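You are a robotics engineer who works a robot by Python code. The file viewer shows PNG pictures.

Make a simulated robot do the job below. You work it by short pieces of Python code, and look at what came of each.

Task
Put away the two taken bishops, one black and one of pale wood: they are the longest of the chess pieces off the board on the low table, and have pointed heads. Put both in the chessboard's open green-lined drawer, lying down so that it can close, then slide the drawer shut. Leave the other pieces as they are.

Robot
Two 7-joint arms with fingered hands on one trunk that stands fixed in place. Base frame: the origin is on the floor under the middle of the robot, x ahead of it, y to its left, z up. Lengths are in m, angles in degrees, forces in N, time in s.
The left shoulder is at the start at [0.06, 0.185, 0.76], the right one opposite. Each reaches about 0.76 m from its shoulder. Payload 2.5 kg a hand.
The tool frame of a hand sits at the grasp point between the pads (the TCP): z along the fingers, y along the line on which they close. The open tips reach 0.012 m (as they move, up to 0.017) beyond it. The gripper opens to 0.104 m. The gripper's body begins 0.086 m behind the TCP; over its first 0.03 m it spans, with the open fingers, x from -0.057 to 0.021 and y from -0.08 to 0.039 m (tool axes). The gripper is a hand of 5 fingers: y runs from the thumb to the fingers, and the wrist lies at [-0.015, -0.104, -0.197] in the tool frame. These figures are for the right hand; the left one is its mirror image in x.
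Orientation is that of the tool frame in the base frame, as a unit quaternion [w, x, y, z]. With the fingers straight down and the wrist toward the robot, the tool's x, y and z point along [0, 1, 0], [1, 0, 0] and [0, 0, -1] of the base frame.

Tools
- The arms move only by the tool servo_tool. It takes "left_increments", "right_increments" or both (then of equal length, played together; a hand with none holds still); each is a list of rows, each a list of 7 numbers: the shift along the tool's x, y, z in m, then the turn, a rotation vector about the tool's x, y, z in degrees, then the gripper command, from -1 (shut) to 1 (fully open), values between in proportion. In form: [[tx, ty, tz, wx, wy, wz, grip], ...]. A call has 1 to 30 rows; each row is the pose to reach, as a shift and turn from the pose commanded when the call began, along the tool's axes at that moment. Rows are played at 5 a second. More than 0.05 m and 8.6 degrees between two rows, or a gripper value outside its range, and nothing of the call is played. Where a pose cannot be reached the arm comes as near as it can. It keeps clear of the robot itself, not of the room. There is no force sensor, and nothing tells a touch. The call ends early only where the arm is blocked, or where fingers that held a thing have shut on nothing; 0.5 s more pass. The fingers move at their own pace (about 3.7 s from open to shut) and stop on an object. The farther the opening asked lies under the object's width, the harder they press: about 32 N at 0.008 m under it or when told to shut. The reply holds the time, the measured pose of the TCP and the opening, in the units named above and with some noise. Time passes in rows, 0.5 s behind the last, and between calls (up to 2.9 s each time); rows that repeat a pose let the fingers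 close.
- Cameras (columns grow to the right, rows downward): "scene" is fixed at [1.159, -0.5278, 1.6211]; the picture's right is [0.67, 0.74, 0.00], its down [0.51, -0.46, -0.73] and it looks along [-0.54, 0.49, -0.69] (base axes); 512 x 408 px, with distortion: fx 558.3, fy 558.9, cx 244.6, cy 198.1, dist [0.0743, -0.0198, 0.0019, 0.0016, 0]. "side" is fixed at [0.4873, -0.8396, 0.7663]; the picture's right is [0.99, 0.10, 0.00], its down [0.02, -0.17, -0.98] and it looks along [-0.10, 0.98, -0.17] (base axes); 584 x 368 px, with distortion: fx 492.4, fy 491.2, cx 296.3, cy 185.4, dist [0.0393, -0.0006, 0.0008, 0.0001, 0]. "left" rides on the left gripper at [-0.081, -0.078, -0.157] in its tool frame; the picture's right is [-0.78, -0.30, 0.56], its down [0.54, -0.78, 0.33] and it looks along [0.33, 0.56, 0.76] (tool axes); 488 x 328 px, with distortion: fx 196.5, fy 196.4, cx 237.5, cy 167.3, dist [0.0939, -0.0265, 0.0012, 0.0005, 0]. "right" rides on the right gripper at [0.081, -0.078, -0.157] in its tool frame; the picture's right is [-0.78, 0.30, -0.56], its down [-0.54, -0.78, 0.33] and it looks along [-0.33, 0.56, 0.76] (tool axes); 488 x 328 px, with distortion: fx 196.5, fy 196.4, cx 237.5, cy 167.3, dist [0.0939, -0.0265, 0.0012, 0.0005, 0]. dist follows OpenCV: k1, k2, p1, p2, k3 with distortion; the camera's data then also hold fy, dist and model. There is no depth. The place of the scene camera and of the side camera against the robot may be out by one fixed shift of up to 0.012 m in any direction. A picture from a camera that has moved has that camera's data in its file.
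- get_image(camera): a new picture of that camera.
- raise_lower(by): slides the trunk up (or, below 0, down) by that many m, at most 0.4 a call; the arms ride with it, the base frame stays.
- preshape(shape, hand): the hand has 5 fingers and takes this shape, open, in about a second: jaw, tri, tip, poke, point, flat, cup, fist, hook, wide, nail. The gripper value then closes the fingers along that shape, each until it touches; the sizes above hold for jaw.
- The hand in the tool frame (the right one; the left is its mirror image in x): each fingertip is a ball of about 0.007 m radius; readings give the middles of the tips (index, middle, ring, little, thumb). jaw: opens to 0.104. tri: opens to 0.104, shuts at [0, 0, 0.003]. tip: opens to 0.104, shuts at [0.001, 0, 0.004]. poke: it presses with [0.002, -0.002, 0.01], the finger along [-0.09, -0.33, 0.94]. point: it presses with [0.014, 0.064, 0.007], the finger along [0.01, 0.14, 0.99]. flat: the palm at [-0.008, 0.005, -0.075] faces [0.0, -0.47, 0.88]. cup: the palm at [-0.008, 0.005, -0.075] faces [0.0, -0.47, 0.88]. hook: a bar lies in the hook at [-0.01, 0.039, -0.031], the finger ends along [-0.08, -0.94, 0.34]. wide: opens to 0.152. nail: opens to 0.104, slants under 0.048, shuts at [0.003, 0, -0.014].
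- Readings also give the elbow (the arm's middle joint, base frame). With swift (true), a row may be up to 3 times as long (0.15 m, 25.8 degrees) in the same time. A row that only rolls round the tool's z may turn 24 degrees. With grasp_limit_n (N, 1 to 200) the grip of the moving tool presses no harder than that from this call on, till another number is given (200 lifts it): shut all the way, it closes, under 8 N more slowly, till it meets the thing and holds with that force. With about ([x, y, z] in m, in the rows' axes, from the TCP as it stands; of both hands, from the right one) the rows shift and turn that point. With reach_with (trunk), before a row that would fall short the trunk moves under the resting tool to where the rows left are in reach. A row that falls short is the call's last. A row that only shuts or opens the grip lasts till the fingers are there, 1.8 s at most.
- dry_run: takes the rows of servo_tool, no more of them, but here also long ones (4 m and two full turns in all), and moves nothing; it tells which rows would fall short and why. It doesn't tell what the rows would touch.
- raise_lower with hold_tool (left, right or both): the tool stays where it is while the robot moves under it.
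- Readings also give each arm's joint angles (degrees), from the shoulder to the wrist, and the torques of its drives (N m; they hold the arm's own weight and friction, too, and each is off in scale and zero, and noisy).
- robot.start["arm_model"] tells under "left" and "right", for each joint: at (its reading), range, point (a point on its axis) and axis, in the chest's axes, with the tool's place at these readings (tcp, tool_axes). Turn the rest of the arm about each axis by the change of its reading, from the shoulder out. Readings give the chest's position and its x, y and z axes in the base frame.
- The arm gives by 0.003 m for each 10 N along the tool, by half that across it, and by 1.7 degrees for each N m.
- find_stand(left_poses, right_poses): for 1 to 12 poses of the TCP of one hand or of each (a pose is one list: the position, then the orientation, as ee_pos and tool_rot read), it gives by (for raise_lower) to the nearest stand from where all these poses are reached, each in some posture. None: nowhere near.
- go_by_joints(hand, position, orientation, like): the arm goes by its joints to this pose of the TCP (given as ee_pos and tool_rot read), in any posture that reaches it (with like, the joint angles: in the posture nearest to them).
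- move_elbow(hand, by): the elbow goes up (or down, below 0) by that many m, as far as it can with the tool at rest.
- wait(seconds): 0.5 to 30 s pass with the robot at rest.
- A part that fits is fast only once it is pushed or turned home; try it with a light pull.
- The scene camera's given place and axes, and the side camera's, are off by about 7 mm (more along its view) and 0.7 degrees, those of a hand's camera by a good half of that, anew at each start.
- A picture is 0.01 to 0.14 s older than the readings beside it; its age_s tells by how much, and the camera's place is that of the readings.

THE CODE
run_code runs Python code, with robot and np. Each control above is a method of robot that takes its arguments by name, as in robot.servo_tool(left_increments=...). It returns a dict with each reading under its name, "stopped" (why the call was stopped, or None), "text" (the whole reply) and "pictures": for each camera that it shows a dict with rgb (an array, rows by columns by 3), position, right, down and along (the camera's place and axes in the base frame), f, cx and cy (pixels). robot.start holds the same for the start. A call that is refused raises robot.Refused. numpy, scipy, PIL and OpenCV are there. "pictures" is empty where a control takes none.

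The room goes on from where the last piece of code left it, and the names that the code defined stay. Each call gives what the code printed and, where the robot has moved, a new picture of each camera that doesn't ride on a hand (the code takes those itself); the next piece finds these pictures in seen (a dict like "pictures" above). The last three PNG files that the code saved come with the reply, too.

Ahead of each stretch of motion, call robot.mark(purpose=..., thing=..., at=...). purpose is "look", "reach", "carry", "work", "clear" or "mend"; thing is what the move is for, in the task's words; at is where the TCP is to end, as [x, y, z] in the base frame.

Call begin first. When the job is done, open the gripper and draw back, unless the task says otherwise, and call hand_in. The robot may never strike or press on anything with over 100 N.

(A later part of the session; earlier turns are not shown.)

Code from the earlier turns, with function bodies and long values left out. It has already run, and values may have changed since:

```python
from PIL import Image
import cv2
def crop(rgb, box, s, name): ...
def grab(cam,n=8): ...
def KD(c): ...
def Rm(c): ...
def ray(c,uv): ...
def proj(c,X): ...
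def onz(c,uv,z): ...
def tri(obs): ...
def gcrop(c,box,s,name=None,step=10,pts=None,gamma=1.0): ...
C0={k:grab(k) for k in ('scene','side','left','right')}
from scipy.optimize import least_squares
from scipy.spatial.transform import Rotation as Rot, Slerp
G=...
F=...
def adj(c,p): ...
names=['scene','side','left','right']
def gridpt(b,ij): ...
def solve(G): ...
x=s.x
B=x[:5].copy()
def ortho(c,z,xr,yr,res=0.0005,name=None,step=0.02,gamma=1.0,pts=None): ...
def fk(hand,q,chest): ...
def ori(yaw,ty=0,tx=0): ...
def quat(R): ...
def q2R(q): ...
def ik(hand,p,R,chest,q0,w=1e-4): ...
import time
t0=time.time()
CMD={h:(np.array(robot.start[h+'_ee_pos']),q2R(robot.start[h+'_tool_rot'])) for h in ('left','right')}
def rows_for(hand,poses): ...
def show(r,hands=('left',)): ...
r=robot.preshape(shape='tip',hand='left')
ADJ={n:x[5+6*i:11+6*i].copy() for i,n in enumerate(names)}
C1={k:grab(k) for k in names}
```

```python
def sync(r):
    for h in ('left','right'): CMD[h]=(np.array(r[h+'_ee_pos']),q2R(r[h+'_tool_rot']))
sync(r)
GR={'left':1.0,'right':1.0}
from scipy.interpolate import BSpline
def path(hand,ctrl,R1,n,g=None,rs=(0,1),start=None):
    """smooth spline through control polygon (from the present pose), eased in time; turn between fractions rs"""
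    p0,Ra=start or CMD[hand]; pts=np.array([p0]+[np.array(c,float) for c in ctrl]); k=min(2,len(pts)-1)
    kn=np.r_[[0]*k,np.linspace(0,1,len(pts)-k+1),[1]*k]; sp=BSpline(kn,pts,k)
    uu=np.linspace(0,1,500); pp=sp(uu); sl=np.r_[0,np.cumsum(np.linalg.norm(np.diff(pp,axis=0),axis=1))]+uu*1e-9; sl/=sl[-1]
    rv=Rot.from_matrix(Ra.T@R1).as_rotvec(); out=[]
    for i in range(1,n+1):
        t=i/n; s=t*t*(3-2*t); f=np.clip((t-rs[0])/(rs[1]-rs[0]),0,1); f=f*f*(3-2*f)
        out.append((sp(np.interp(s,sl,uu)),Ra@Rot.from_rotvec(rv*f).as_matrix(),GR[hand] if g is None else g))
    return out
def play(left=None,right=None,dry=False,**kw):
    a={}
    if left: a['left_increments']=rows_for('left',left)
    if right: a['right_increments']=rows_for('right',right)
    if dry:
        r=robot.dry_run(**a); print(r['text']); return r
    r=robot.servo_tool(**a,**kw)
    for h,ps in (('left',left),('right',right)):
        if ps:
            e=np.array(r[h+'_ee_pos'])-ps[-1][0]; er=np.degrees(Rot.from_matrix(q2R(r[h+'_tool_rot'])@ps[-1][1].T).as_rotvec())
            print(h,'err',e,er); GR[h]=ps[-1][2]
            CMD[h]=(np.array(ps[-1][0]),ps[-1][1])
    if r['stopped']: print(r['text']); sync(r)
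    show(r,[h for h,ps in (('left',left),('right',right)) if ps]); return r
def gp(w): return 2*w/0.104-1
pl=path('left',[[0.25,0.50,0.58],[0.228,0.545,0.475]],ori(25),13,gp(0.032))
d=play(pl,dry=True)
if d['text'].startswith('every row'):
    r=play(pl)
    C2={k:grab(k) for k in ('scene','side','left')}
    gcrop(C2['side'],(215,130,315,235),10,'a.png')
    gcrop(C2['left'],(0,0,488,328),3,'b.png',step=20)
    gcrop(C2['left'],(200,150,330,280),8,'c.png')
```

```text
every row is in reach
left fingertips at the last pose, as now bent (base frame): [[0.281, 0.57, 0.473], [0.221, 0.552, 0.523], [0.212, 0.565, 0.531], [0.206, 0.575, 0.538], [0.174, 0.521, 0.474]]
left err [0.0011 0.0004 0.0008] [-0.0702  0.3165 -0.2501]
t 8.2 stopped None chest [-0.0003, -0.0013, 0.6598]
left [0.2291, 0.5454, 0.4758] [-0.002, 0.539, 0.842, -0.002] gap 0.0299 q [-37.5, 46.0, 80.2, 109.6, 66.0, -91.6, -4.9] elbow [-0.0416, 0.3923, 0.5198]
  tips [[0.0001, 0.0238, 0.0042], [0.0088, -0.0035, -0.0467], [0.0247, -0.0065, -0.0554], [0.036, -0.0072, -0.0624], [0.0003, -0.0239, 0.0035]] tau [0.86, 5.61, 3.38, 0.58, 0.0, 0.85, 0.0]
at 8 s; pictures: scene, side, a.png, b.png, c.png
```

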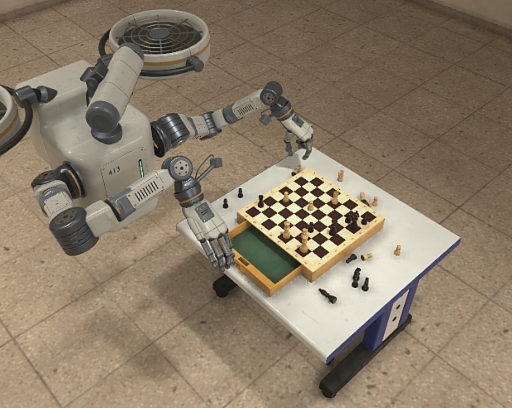

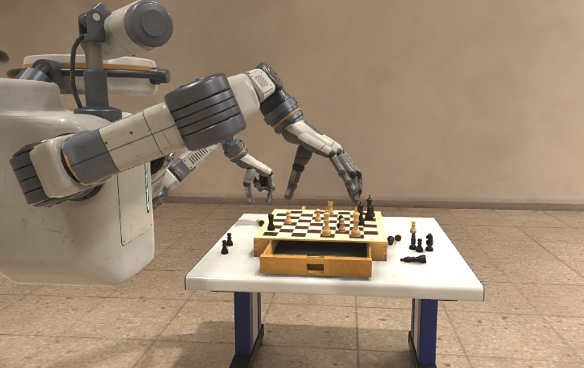

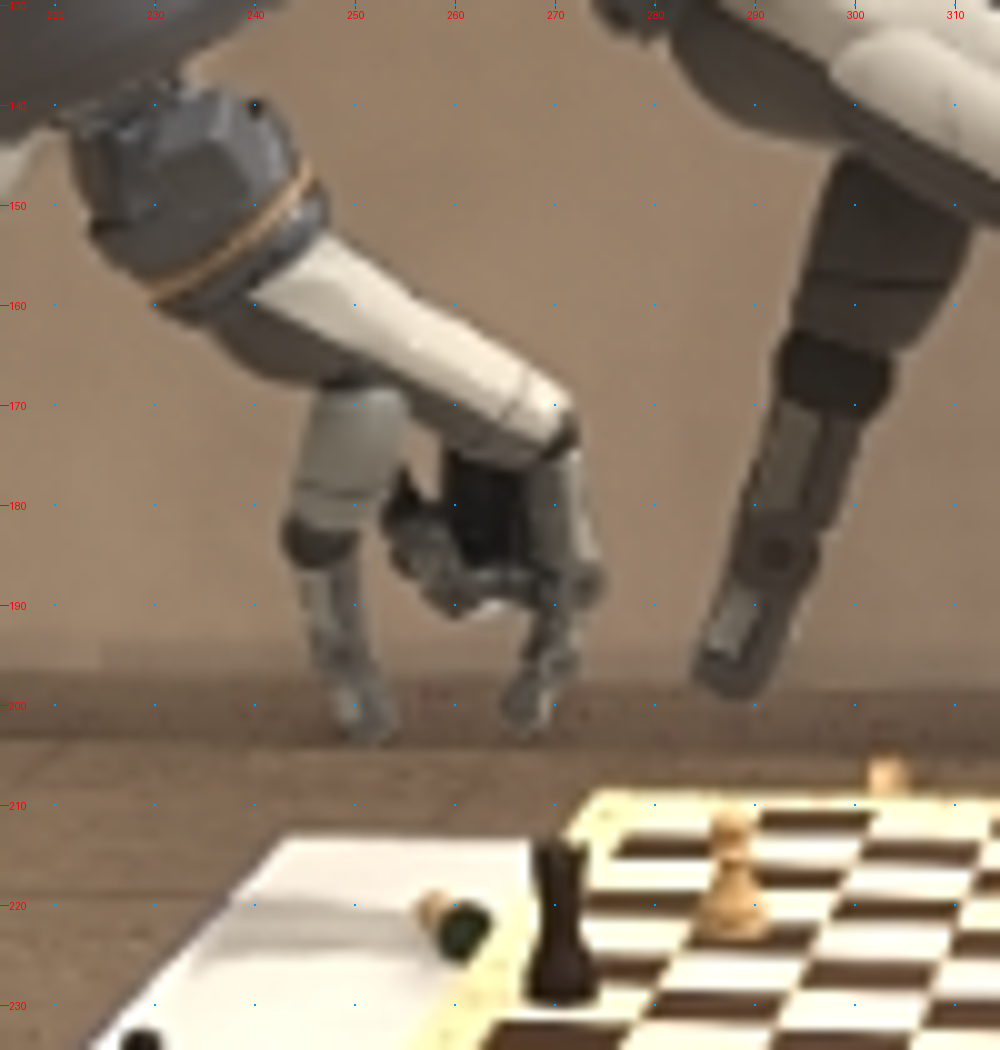

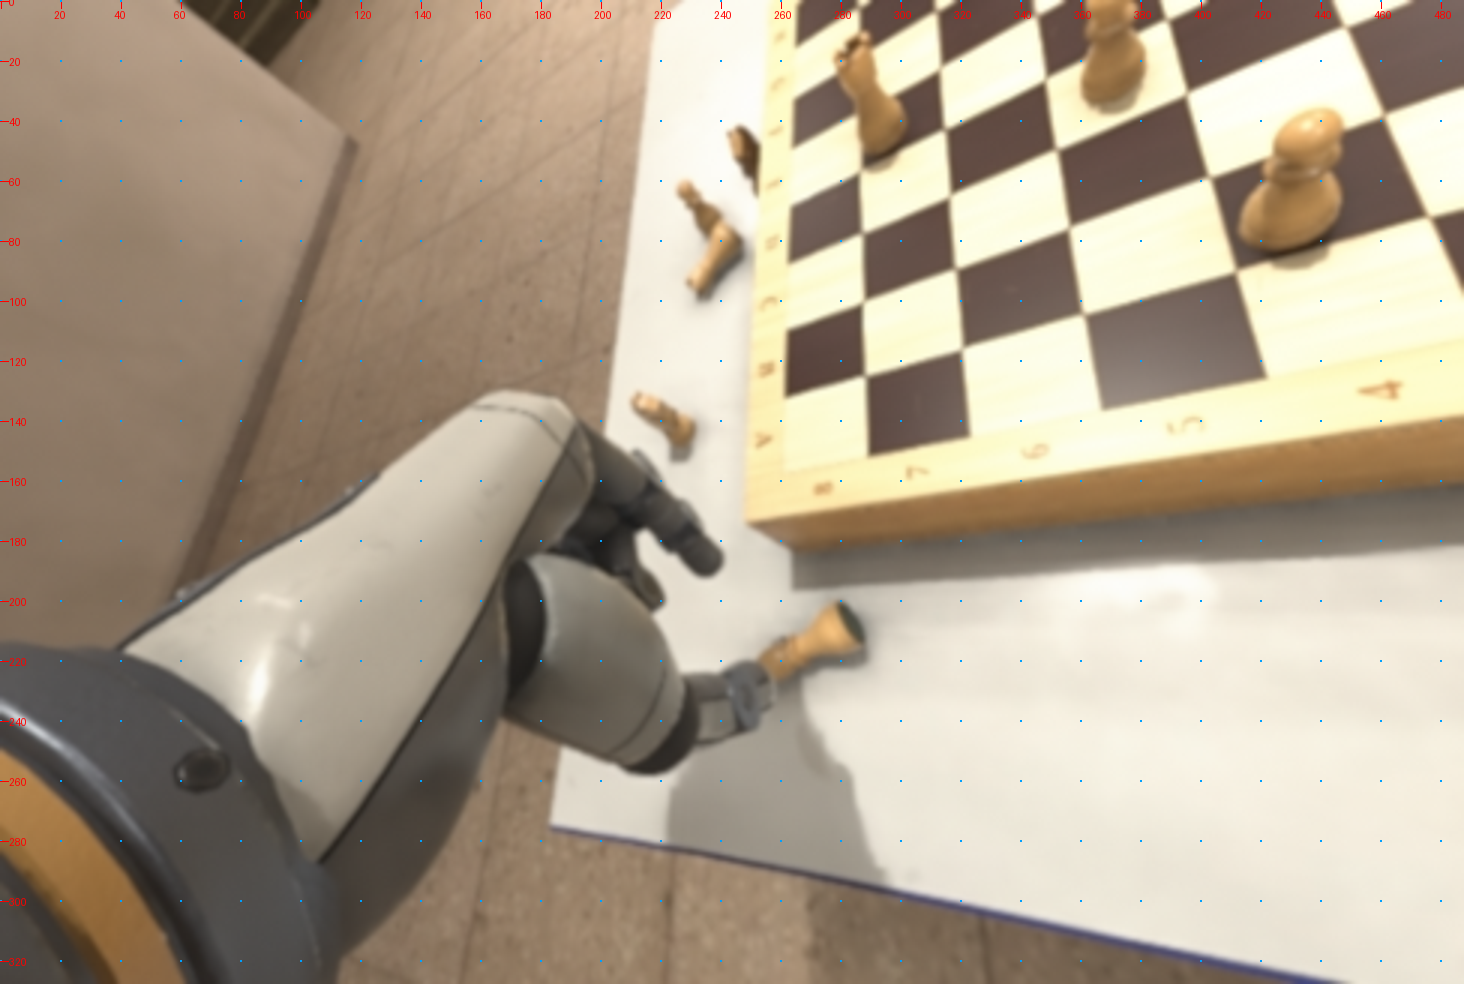

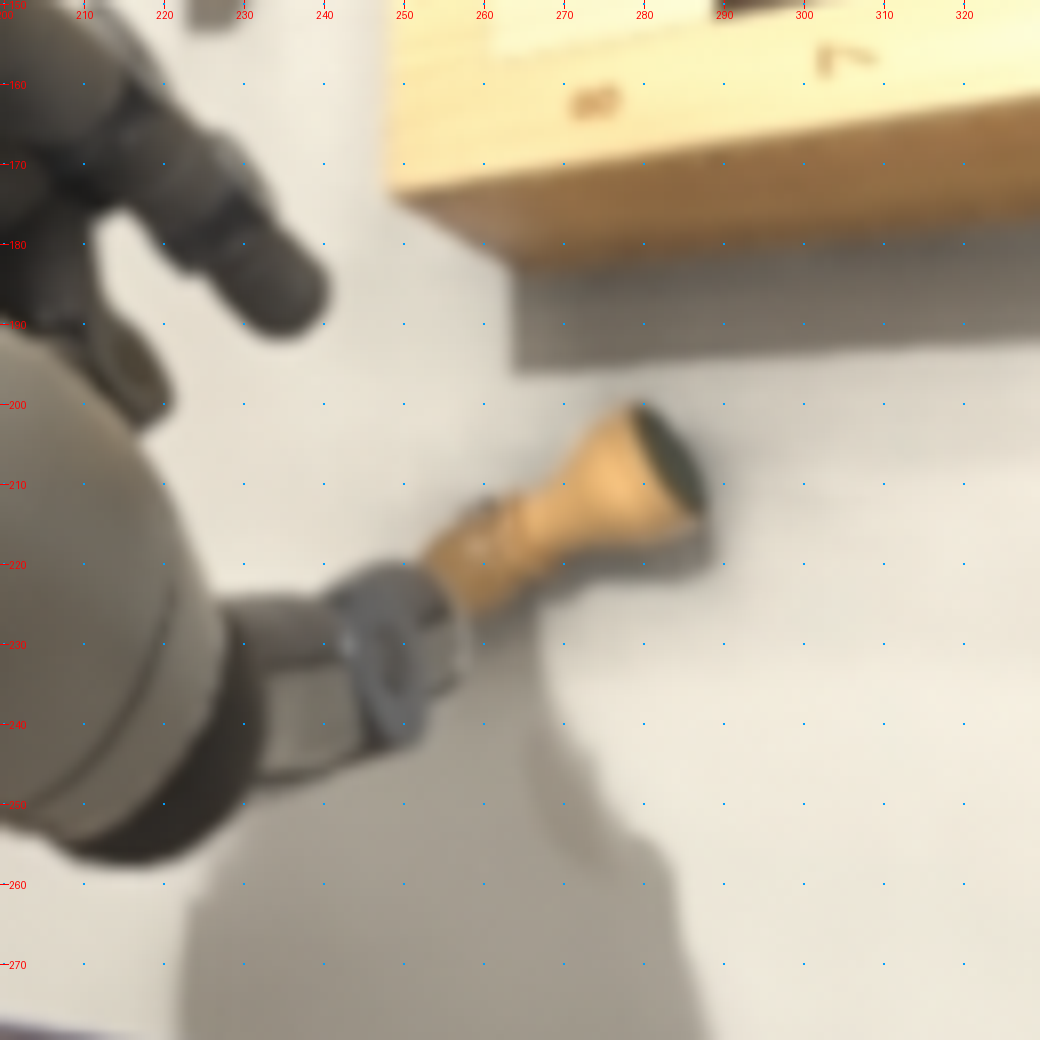

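```python
def corners(c,cfit,b,win=3):
    g=cv2.cvtColor(c['rgb'],cv2.COLOR_RGB2GRAY); out={}; H,W=g.shape
    for i in range(1,8):
        for j in range(1,8):
            X=gridpt(b,(i,j)); Y=Rm(cfit)@(X-cfit['position'])
            if Y[2]<0.03 or np.hypot(Y[0],Y[1])/Y[2]>1.5: continue
            u=proj(cfit,X)[0]
            if not(7<u[0]<W-8 and 7<u[1]<H-8): continue
            p=cv2.cornerSubPix(g,np.array([[u]],'f4'),(win,win),(-1,-1),(3,50,0.001))[0,0]
            if np.linalg.norm(p-u)>win or np.linalg.norm(p-u)<1e-3: continue
            ok=True
            for a in (.15,.3):
              for bb in (.15,.3):
                for si,sj in ((1,1),(-1,-1),(1,-1),(-1,1)):
                    w=proj(cfit,gridpt(b,(i+si*a,j+sj*bb)))[0]+p-u; 
                    if not(0<=w[0]<W-1 and 0<=w[1]<H-1): ok=False; continue
                    col=c['rgb'][int(round(w[1])),int(round(w[0]))].astype(int); dark=((i+j)%2==0)==(si*sj>0)
                    if dark and not(40<col[0]<185 and col[0]-col[2]<48): ok=False
                    if not dark and col[1]<175: ok=False
            if ok: out[(i,j)]=tuple(p)
    return out
def adjc(c,p):  # offset in the camera's own axes
    M=Rm(c); return adj(c,np.r_[M.T@p[:3],M.T@p[3:]])
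M=Rm(C0['left']); HE={'left':np.r_[M@ADJ['left'][:3],M@ADJ['left'][3:]]}
M=Rm(C0['right']); HE['right']=np.r_[M@ADJ['right'][:3],M@ADJ['right'][3:]]
for n in ('scene','side'): M=Rm(C0[n]); HE[n]=np.r_[M@ADJ[n][:3],M@ADJ[n][3:]]
V=[]  # (name, cam, gridobs, known pts)
for n,c in (('scene',C0['scene']),('left',C0['left']),('left',C1['left']),('left',C2['left'])):
    o=corners(c,adjc(c,HE[n]),B,3 if n=='scene' else 5); print(n,len(o)); V.append([n,c,o,[]])
V.append(['side',C0['side'],G['side'],[]]); V.append(['right',C0['right'],G['right'],[]])
def tipsw(r,h): return np.array(r[h+'_ee_pos'])+np.array(r[h+'_fingertips'])@q2R(r[h+'_tool_rot']).T
r2=r
T=tipsw(r2,'left'); TR=tipsw(r2,'right')
for n in ('scene','side','left'): print(n,proj(adjc(C2[n],HE[n]),T[[0,4]]).round(1).tolist(),proj(C2[n],T[[0,4]]).round(1).tolist())
print(proj(adjc(C2['side'],HE['side']),TR))
gcrop(C2['scene'],(280,125,325,180),18,'a.png',step=5,pts=proj(adjc(C2['scene'],HE['scene']),T))
gcrop(C2['left'],(200,30,270,160),8,'b.png')
ortho(adjc(C2['left'],HE['left']),0.411,(0.18,0.58),(0.48,0.7),0.0003,'c.png')
```

```text
scene 27
left 27
left 18
left 12
scene [[303.3, 158.4], [289.4, 154.5]] [[305.6, 160.4], [291.7, 156.5]]
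side [[266.8, 201.0], [250.9, 201.8]] [[265.5, 201.4], [249.6, 202.1]]
left [[237.5, 185.8], [252.3, 228.9]] [[234.5, 185.2], [249.1, 229.0]]
[[352.7229 198.4621]
 [353.4621 200.6884]
 [353.743  200.9272]
 [352.938  191.5359]
 [287.3948 197.4806]]
at 8 s; pictures: a.png, b.png, c.png
```

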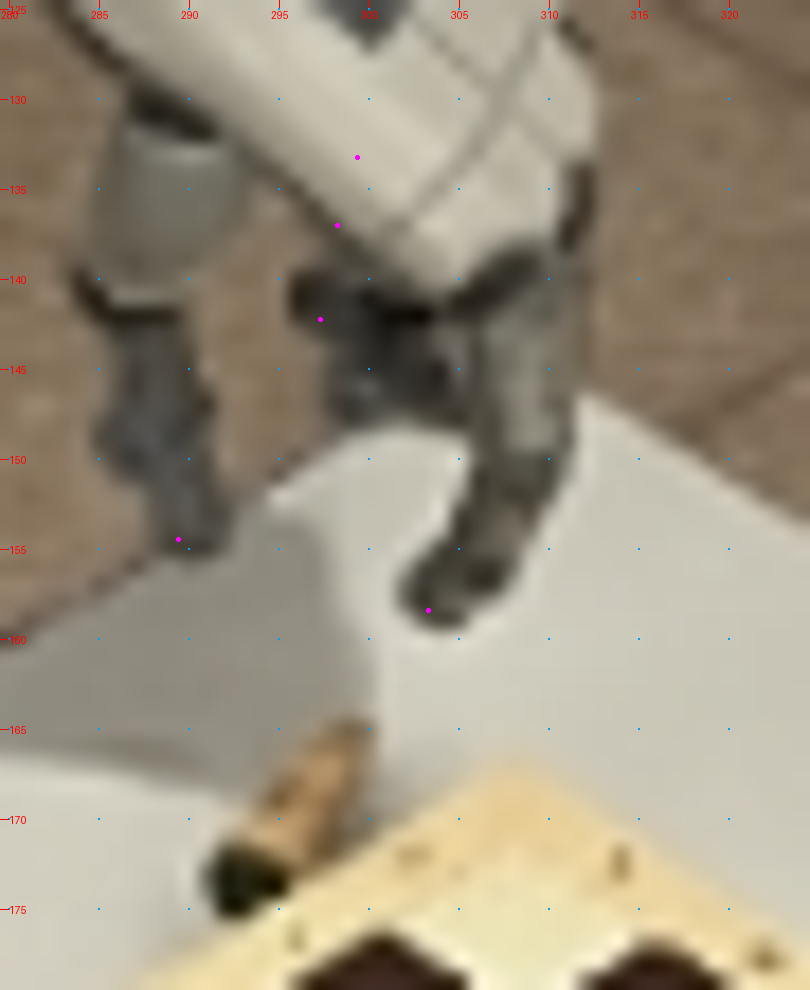

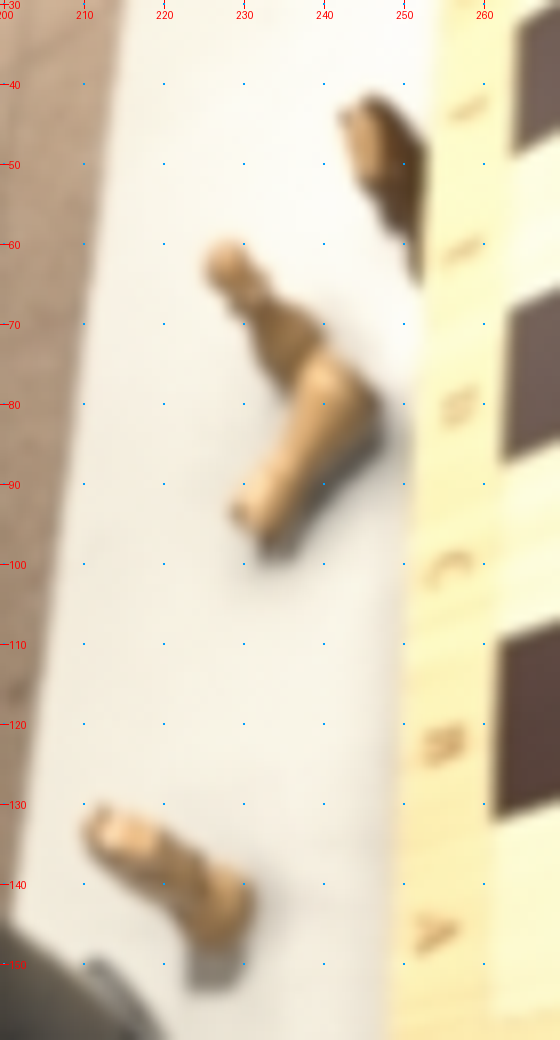

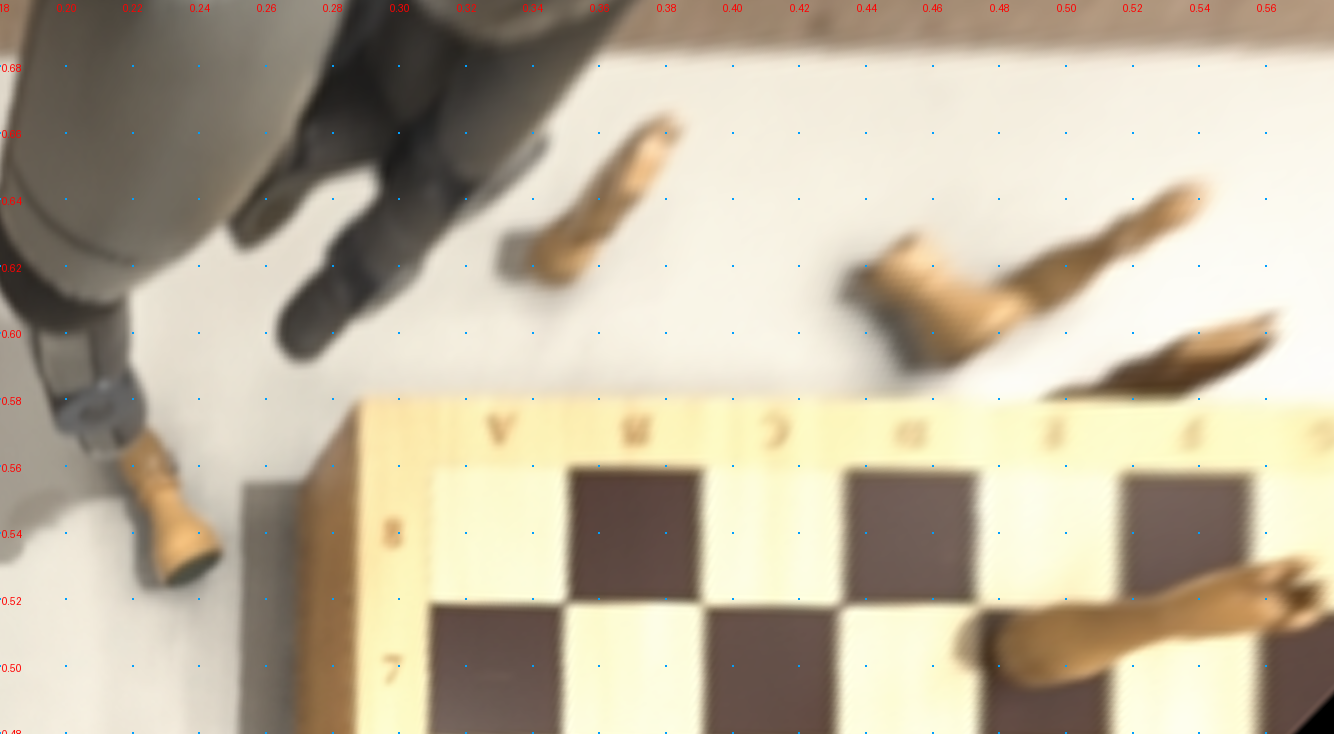

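```python
V[0][3]=[(T[0],(304,157.3),.7),(T[4],(290,153.4),.7)]
V[3][3]=[(T[0],(234.3,185.6),1.0)]
V[4][3]=[(T[0],(266.8,200.3),.7),(T[4],(251.4,201),.7),(TR[4],(287.5,195.6),1.0)]
idx={'scene':0,'left':1,'side':4,'right':5}
FF={k:{idx[n]:uv for n,uv in v.items()} for k,v in F.items()}
FF['b08'][3]=(247.7,174); FF['b08'][2]=(200,313.5); FF['b00'][2]=(386,239.7); FF['b80'][2]=(279,93)
FF['pbase']={0:(293.3,173.3),4:(260.9,222.8),1:(258.7,315.3),3:(283,206.8)}
FF['floorR']={1:(347,114),2:(341.5,86.5)}
FF['dL'][2]=(478,163); FF['dR'][2]=(347.5,60.5)
def BA(V,FF):
    nv=len(V)
    def cams(x): return [adjc(v[1],x[5+6*names.index(v[0]):11+6*names.index(v[0])]+x[29+6*k:35+6*k]) for k,v in enumerate(V)]
    o=29+6*nv
    def res(x):
        b=x[:5]; r=[]; cs=cams(x)
        for i,n in enumerate(names):
            p=x[5+6*i:11+6*i]; sp,sr=(0.008,0.6) if i<2 else (0.003,0.35)
            r+=list(p[:3]/sp)+list(np.degrees(p[3:])/sr)
        for k,(n,c,g,kp) in enumerate(V):
            p=x[29+6*k:35+6*k]; r+=list(p[:3]/0.0006)+list(np.degrees(p[3:])/0.15)
            if g: r+=list(((proj(cs[k],[gridpt(b,ij) for ij in g])-np.array(list(g.values())))/0.3).ravel())
            for X,uv,sg in kp: r+=list((proj(cs[k],X)[0]-uv)/sg)
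        for j,(k,v) in enumerate(FF.items()):
            for n,uv in v.items(): r+=list((proj(cs[n],x[o+3*j:o+3+3*j])[0]-uv)/0.6)
        return np.array(r)
    x0=np.r_[B,np.concatenate([HE[n] for n in names]),np.zeros(6*nv),np.concatenate([tri([(V[n][1],uv) for n,uv in v.items()])[0] for v in FF.values()])]
    s=least_squares(res,x0,x_scale='jac',loss='soft_l1'); x=s.x
    print(x[:5],s.cost,len(s.fun),np.sqrt(np.diag(np.linalg.inv(s.jac.T@s.jac)))[:5])
    for i,n in enumerate(names): HE[n]=x[5+6*i:11+6*i].copy(); print(n,HE[n][:3],np.degrees(HE[n][3:]))
    PT={k:x[o+3*j:o+3+3*j] for j,k in enumerate(FF)}
    for k in PT: print(k,PT[k])
    return x[:5].copy(),cams(x),PT
B,CS,PT=BA(V,FF)
for k,v in enumerate(V):
    for X,uv,sg in v[3]: print(k,proj(CS[k],X)[0]-uv)
# table height from the board's corner foot
for z in (0.398,0.400,0.402,0.404,0.406): print(z,proj(CS[3],[PT['b08'][0],PT['b08'][1],z]))
a=ortho(CS[3],0.410,(0.19,0.29),(0.5,0.6),0.0002,step=.01); b=ortho(CS[0],0.410,(0.19,0.29),(0.5,0.6),0.0002,step=.01)
Image.fromarray(np.hstack([a,b])).save('a.png')
c=CS[4]
for uv in [(275,187.5),(272.3,195.5),(272,172),(260,191.3),(268,190.5)]:
    o,d=ray(c,uv); print(uv,o+d*(0.555-o[1])/d[1]-np.array(r2['left_ee_pos']))
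```

```text
[ 0.4234  0.4009  0.4467 -0.0099  0.034 ] 28.886207445086065 356 [0.0009 0.0012 0.0011 0.0026 0.0001]
scene [-0.0003  0.0025  0.0082] [-0.1838  0.1928  0.1469]
side [-0.0045  0.0058 -0.0073] [0.0923 0.0398 0.1567]
left [-0.0008 -0.0005 -0.0009] [-0.0312  0.1596 -0.0278]
right [-0.0003  0.0019  0.0063] [ 0.1256  0.0668 -0.1698]
b00 [0.2686 0.2488 0.4453]
b80 [0.5746 0.2459 0.4454]
b88 [0.5798 0.5488 0.4478]
b08 [0.2717 0.5551 0.446 ]
b80low [0.5758 0.2465 0.4008]
dR [0.5358 0.128  0.4407]
dL [0.3051 0.1295 0.4394]
dRlow [0.5354 0.1286 0.4038]
bbtip [0.6048 0.243  0.4053]
pbase [0.2374 0.5266 0.4107]
floorR [0.5397 0.1461 0.387 ]
0 [-0.1701  0.0766]
0 [-0.1329  0.0665]
3 [ 0.1856 -0.2886]
4 [ 0.063  -0.0334]
4 [-0.3835  0.0354]
4 [-0.021   0.4143]
0.398 [[265.7965 184.4055]]
0.4 [[265.1432 184.0191]]
0.402 [[264.4827 183.6283]]
0.404 [[263.8148 183.2332]]
0.406 [[263.1394 182.8337]]
(275, 187.5) [0.0462 0.0096 0.0344]
(272.3, 195.5) [0.0379 0.0096 0.0104]
(272, 172) [0.0378 0.0096 0.0801]
(260, 191.3) [0.0016 0.0096 0.0223]
(268, 190.5) [0.0254 0.0096 0.0251]
at 8 s; pictures: a.png
```

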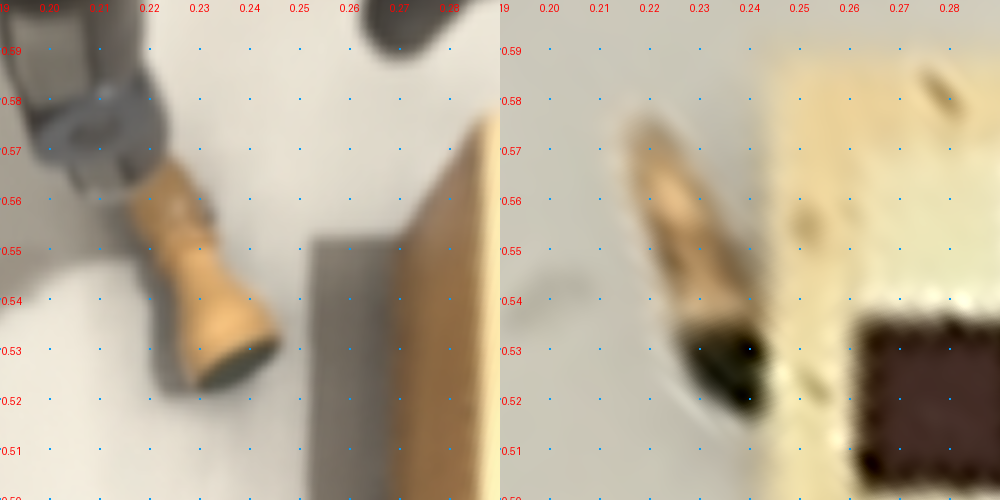

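```python
pip,e=tri([(CS[4],(272.5,187.7)),(CS[0],(309,150.5)),(CS[3],(214.5,166))]); R2=q2R(r2['left_tool_rot'])
pip_t=R2.T@(pip-np.array(r2['left_ee_pos'])); print(pip,e,pip_t)
Rg=ori(28,-15); ball=np.array([0.2297,0.5443,0.4090])-0.002*Rg[:,1]
Pg=ball-0.004*Rg[:,2]; w=Pg+Rg@(pip_t-[0,0.002,0]); clr=np.hypot(max(0.2717-w[0],0),max(w[1]-0.555,0))-0.008
print(Pg,w,'clearance',clr)
pl=path('left',[Pg+[-0.003,0,0.03],Pg],Rg,9,gp(0.025),rs=(0,0.55))
d=play(pl,dry=True)
if d['text'].startswith('every row') and clr>0.003:
    robot.mark(purpose='reach',thing='pale bishop',at=Pg.tolist())
    r=play(pl); r3=r
    C3={k:grab(k) for k in ('scene','side','left')}
    gcrop(C3['side'],(225,165,305,240),12,'a.png')
    gcrop(C3['left'],(190,130,310,260),8,'b.png')
    gcrop(C3['scene'],(275,135,325,190),16,'c.png')
```

```text
[0.2647 0.5594 0.5057] [array([-0.8,  1. ]), array([-0.3,  0. ]), array([-2.8, -3.7])] [-0.0022  0.038  -0.0302]
[0.2274 0.5443 0.4129] [0.2566 0.5662 0.4426] clearance 0.010838807085024087
every row is in reach
left fingertips at the last pose, as now bent (base frame): [[0.248, 0.555, 0.41], [0.214, 0.562, 0.457], [0.204, 0.576, 0.46], [0.197, 0.586, 0.464], [0.207, 0.533, 0.411]]
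left err [ 0.0005  0.0012 -0.0006] [0.2228 0.1187 0.0725]
t 10.2 stopped None chest [-0.0003, -0.0013, 0.6599]
left [0.2279, 0.5455, 0.4123] [0.11, 0.51, 0.85, -0.066] gap 0.023 q [-33.3, 38.8, 75.5, 98.7, 71.5, -85.1, -9.5] elbow [-0.045, 0.3696, 0.492]
  tips [[0.0001, 0.0199, 0.0043], [0.0088, -0.0035, -0.0467], [0.0247, -0.0065, -0.0554], [0.0367, -0.0077, -0.0608], [-0.0002, -0.0207, 0.0028]] tau [0.58, 5.79, 2.75, 1.34, 0.18, 0.8, -0.02]
at 10 s; pictures: scene, side, a.png, b.png, c.png
```

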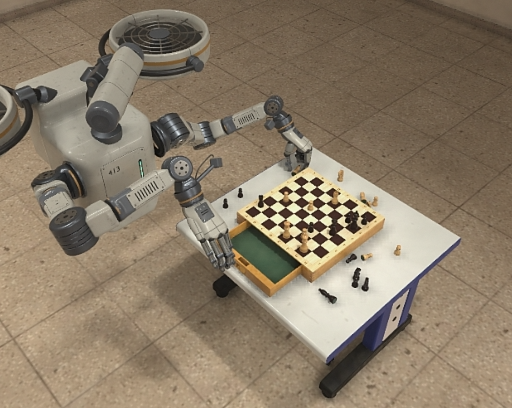

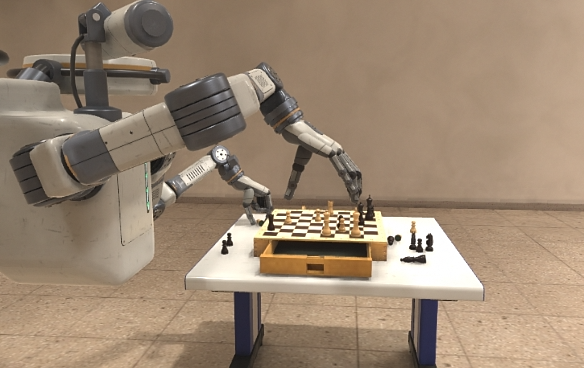

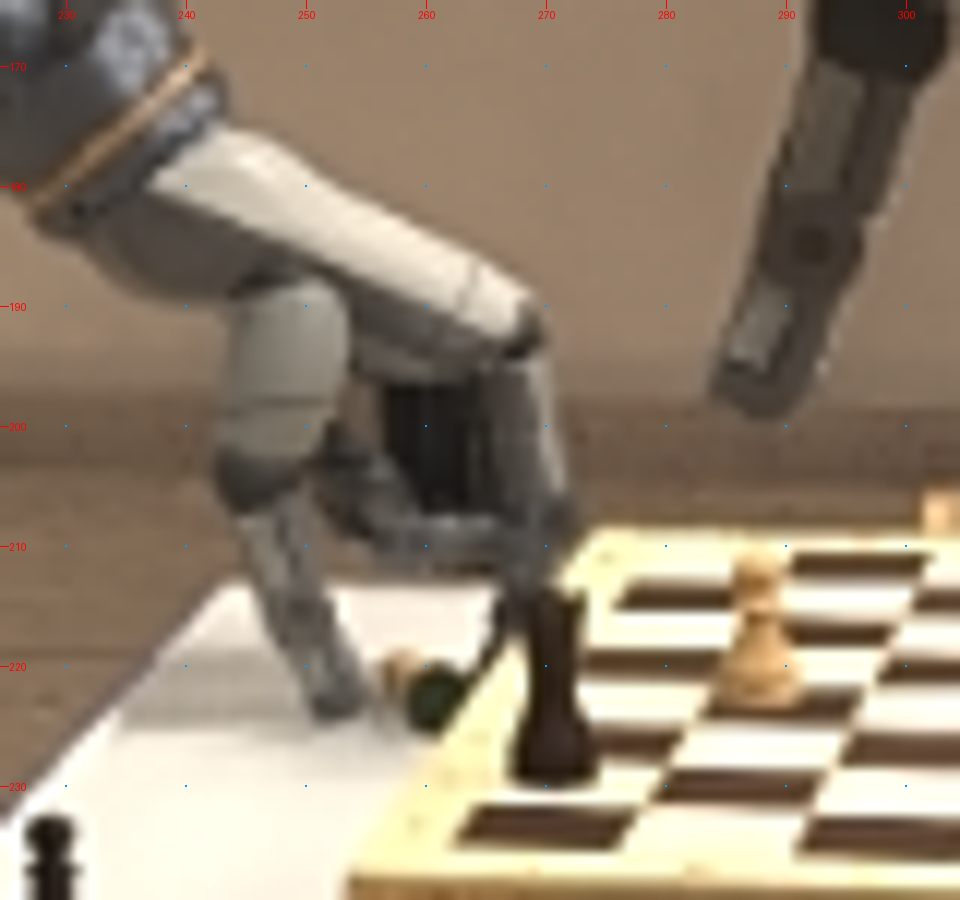

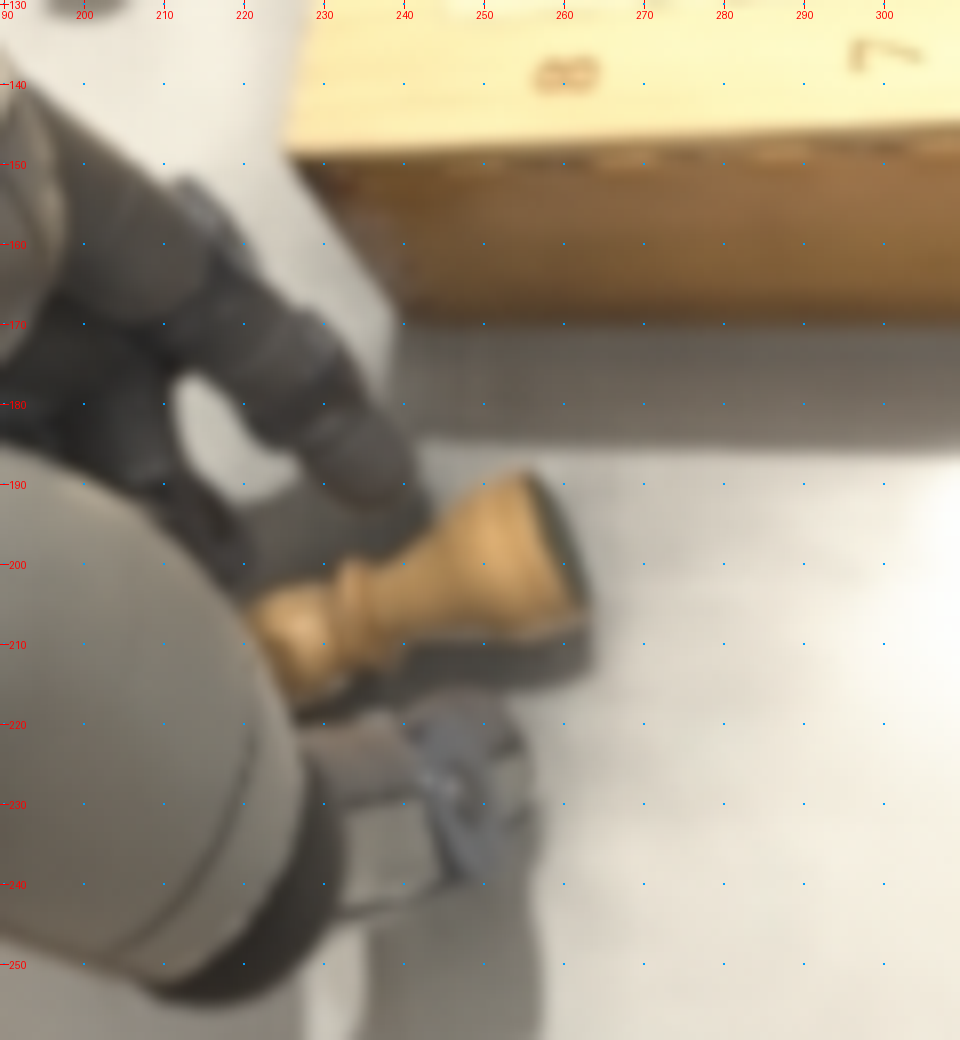

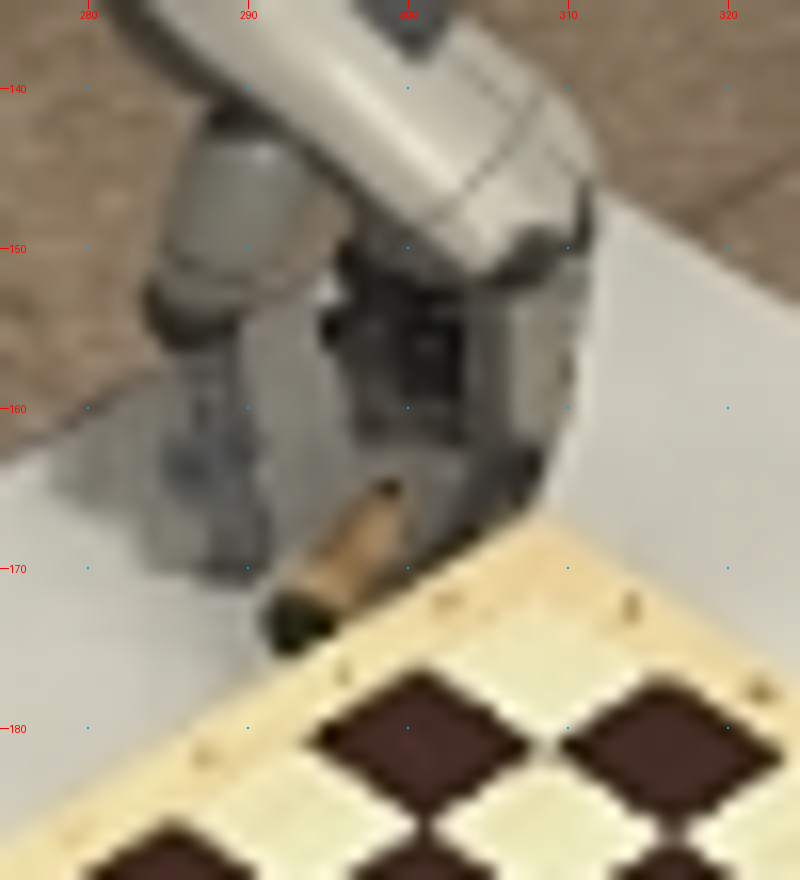

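```python
r=play([(Pg,Rg,-1)],grasp_limit_n=7)
C4={k:grab(k,4) for k in ('side','left')}
a=gcrop(C4['left'],(190,150,290,250),7)
if 0.003<r['left_finger_gap']<0.019:
    robot.mark(purpose='carry',thing='pale bishop',at=[0.49,0.197,0.421])
    r=play(path('left',[Pg+[-0.002,0,0.05]],Rg,6,-1)); r5=r
    C5={k:grab(k,4) for k in ('scene','side','left')}
    b=gcrop(C5['left'],(190,150,290,250),7); Image.fromarray(np.hstack([a,b])).save('a.png')
    gcrop(C5['side'],(225,165,305,240),12,'b.png')
    gcrop(C5['scene'],(275,125,325,180),16,'c.png')
else: a.save('a.png')
```

```text
left err [ 0.0005  0.0013 -0.0004] [0.2228 0.1187 0.0725]
t 11.7 stopped None chest [-0.0003, -0.0013, 0.6599]
left [0.2279, 0.5456, 0.4125] [0.11, 0.51, 0.85, -0.066] gap 0.0026 q [-33.3, 38.8, 75.5, 98.7, 71.5, -85.1, -9.5] elbow [-0.045, 0.3696, 0.492]
  tips [[-0.0022, 0.0089, 0.0053], [0.0083, -0.0046, -0.0524], [0.0249, -0.0073, -0.0599], [0.0344, -0.0086, -0.0659], [0.0001, -0.0123, 0.0028]] tau [0.04, 5.79, 2.92, 1.41, 0.27, 0.73, 0.01]
at 12 s; pictures: scene, side, a.png
```

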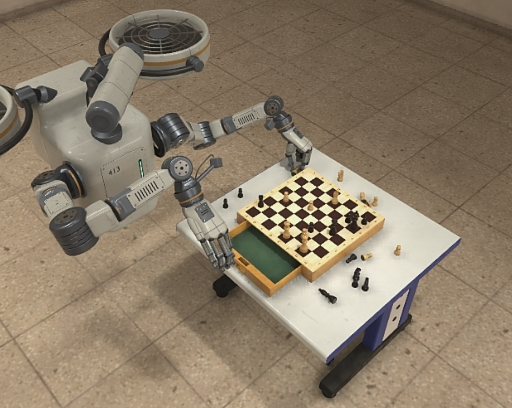

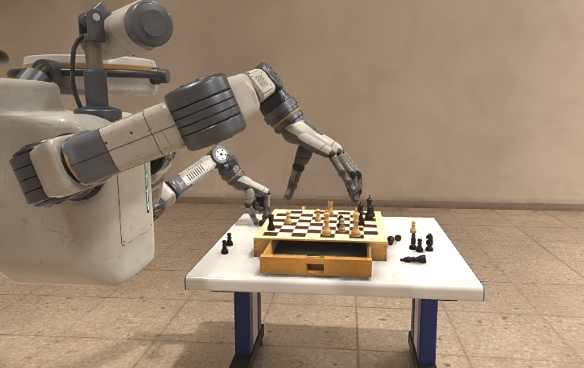

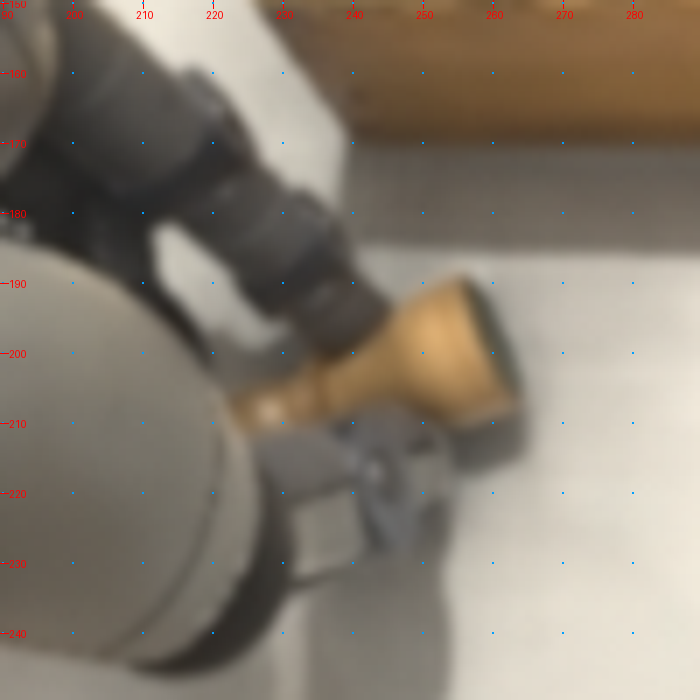

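```python
robot.mark(purpose='carry',thing='pale bishop',at=[0.49,0.197,0.421])
r=play(path('left',[Pg+[-0.002,0,0.05]],Rg,7,-1)); r5=r
C5={k:grab(k,4) for k in ('scene','side','left')}
b=gcrop(C5['left'],(190,150,290,250),7); Image.fromarray(np.hstack([a,b])).save('a.png')
gcrop(C5['side'],(225,165,305,240),12,'b.png')
gcrop(C5['scene'],(275,125,325,180),16,'c.png')
```

```text
left err [ 0.0006 -0.0003 -0.0002] [0.133  0.1899 0.1181]
t 13.5 stopped None chest [-0.0003, -0.0013, 0.6599]
left [0.226, 0.544, 0.4627] [0.11, 0.51, 0.851, -0.067] gap 0.0024 q [-34.4, 44.0, 81.5, 100.2, 74.1, -91.7, -4.8] elbow [-0.0378, 0.3897, 0.5074]
  tips [[-0.0005, 0.0097, 0.0053], [0.0093, -0.0023, -0.0585], [0.0245, -0.0049, -0.0645], [0.0368, -0.0059, -0.0701], [0.0001, -0.0123, 0.0028]] tau [-0.29, 6.35, 2.91, 1.03, 0.24, 0.69, 0.03]
at 14 s; pictures: scene, side, a.png, b.png, c.png
```

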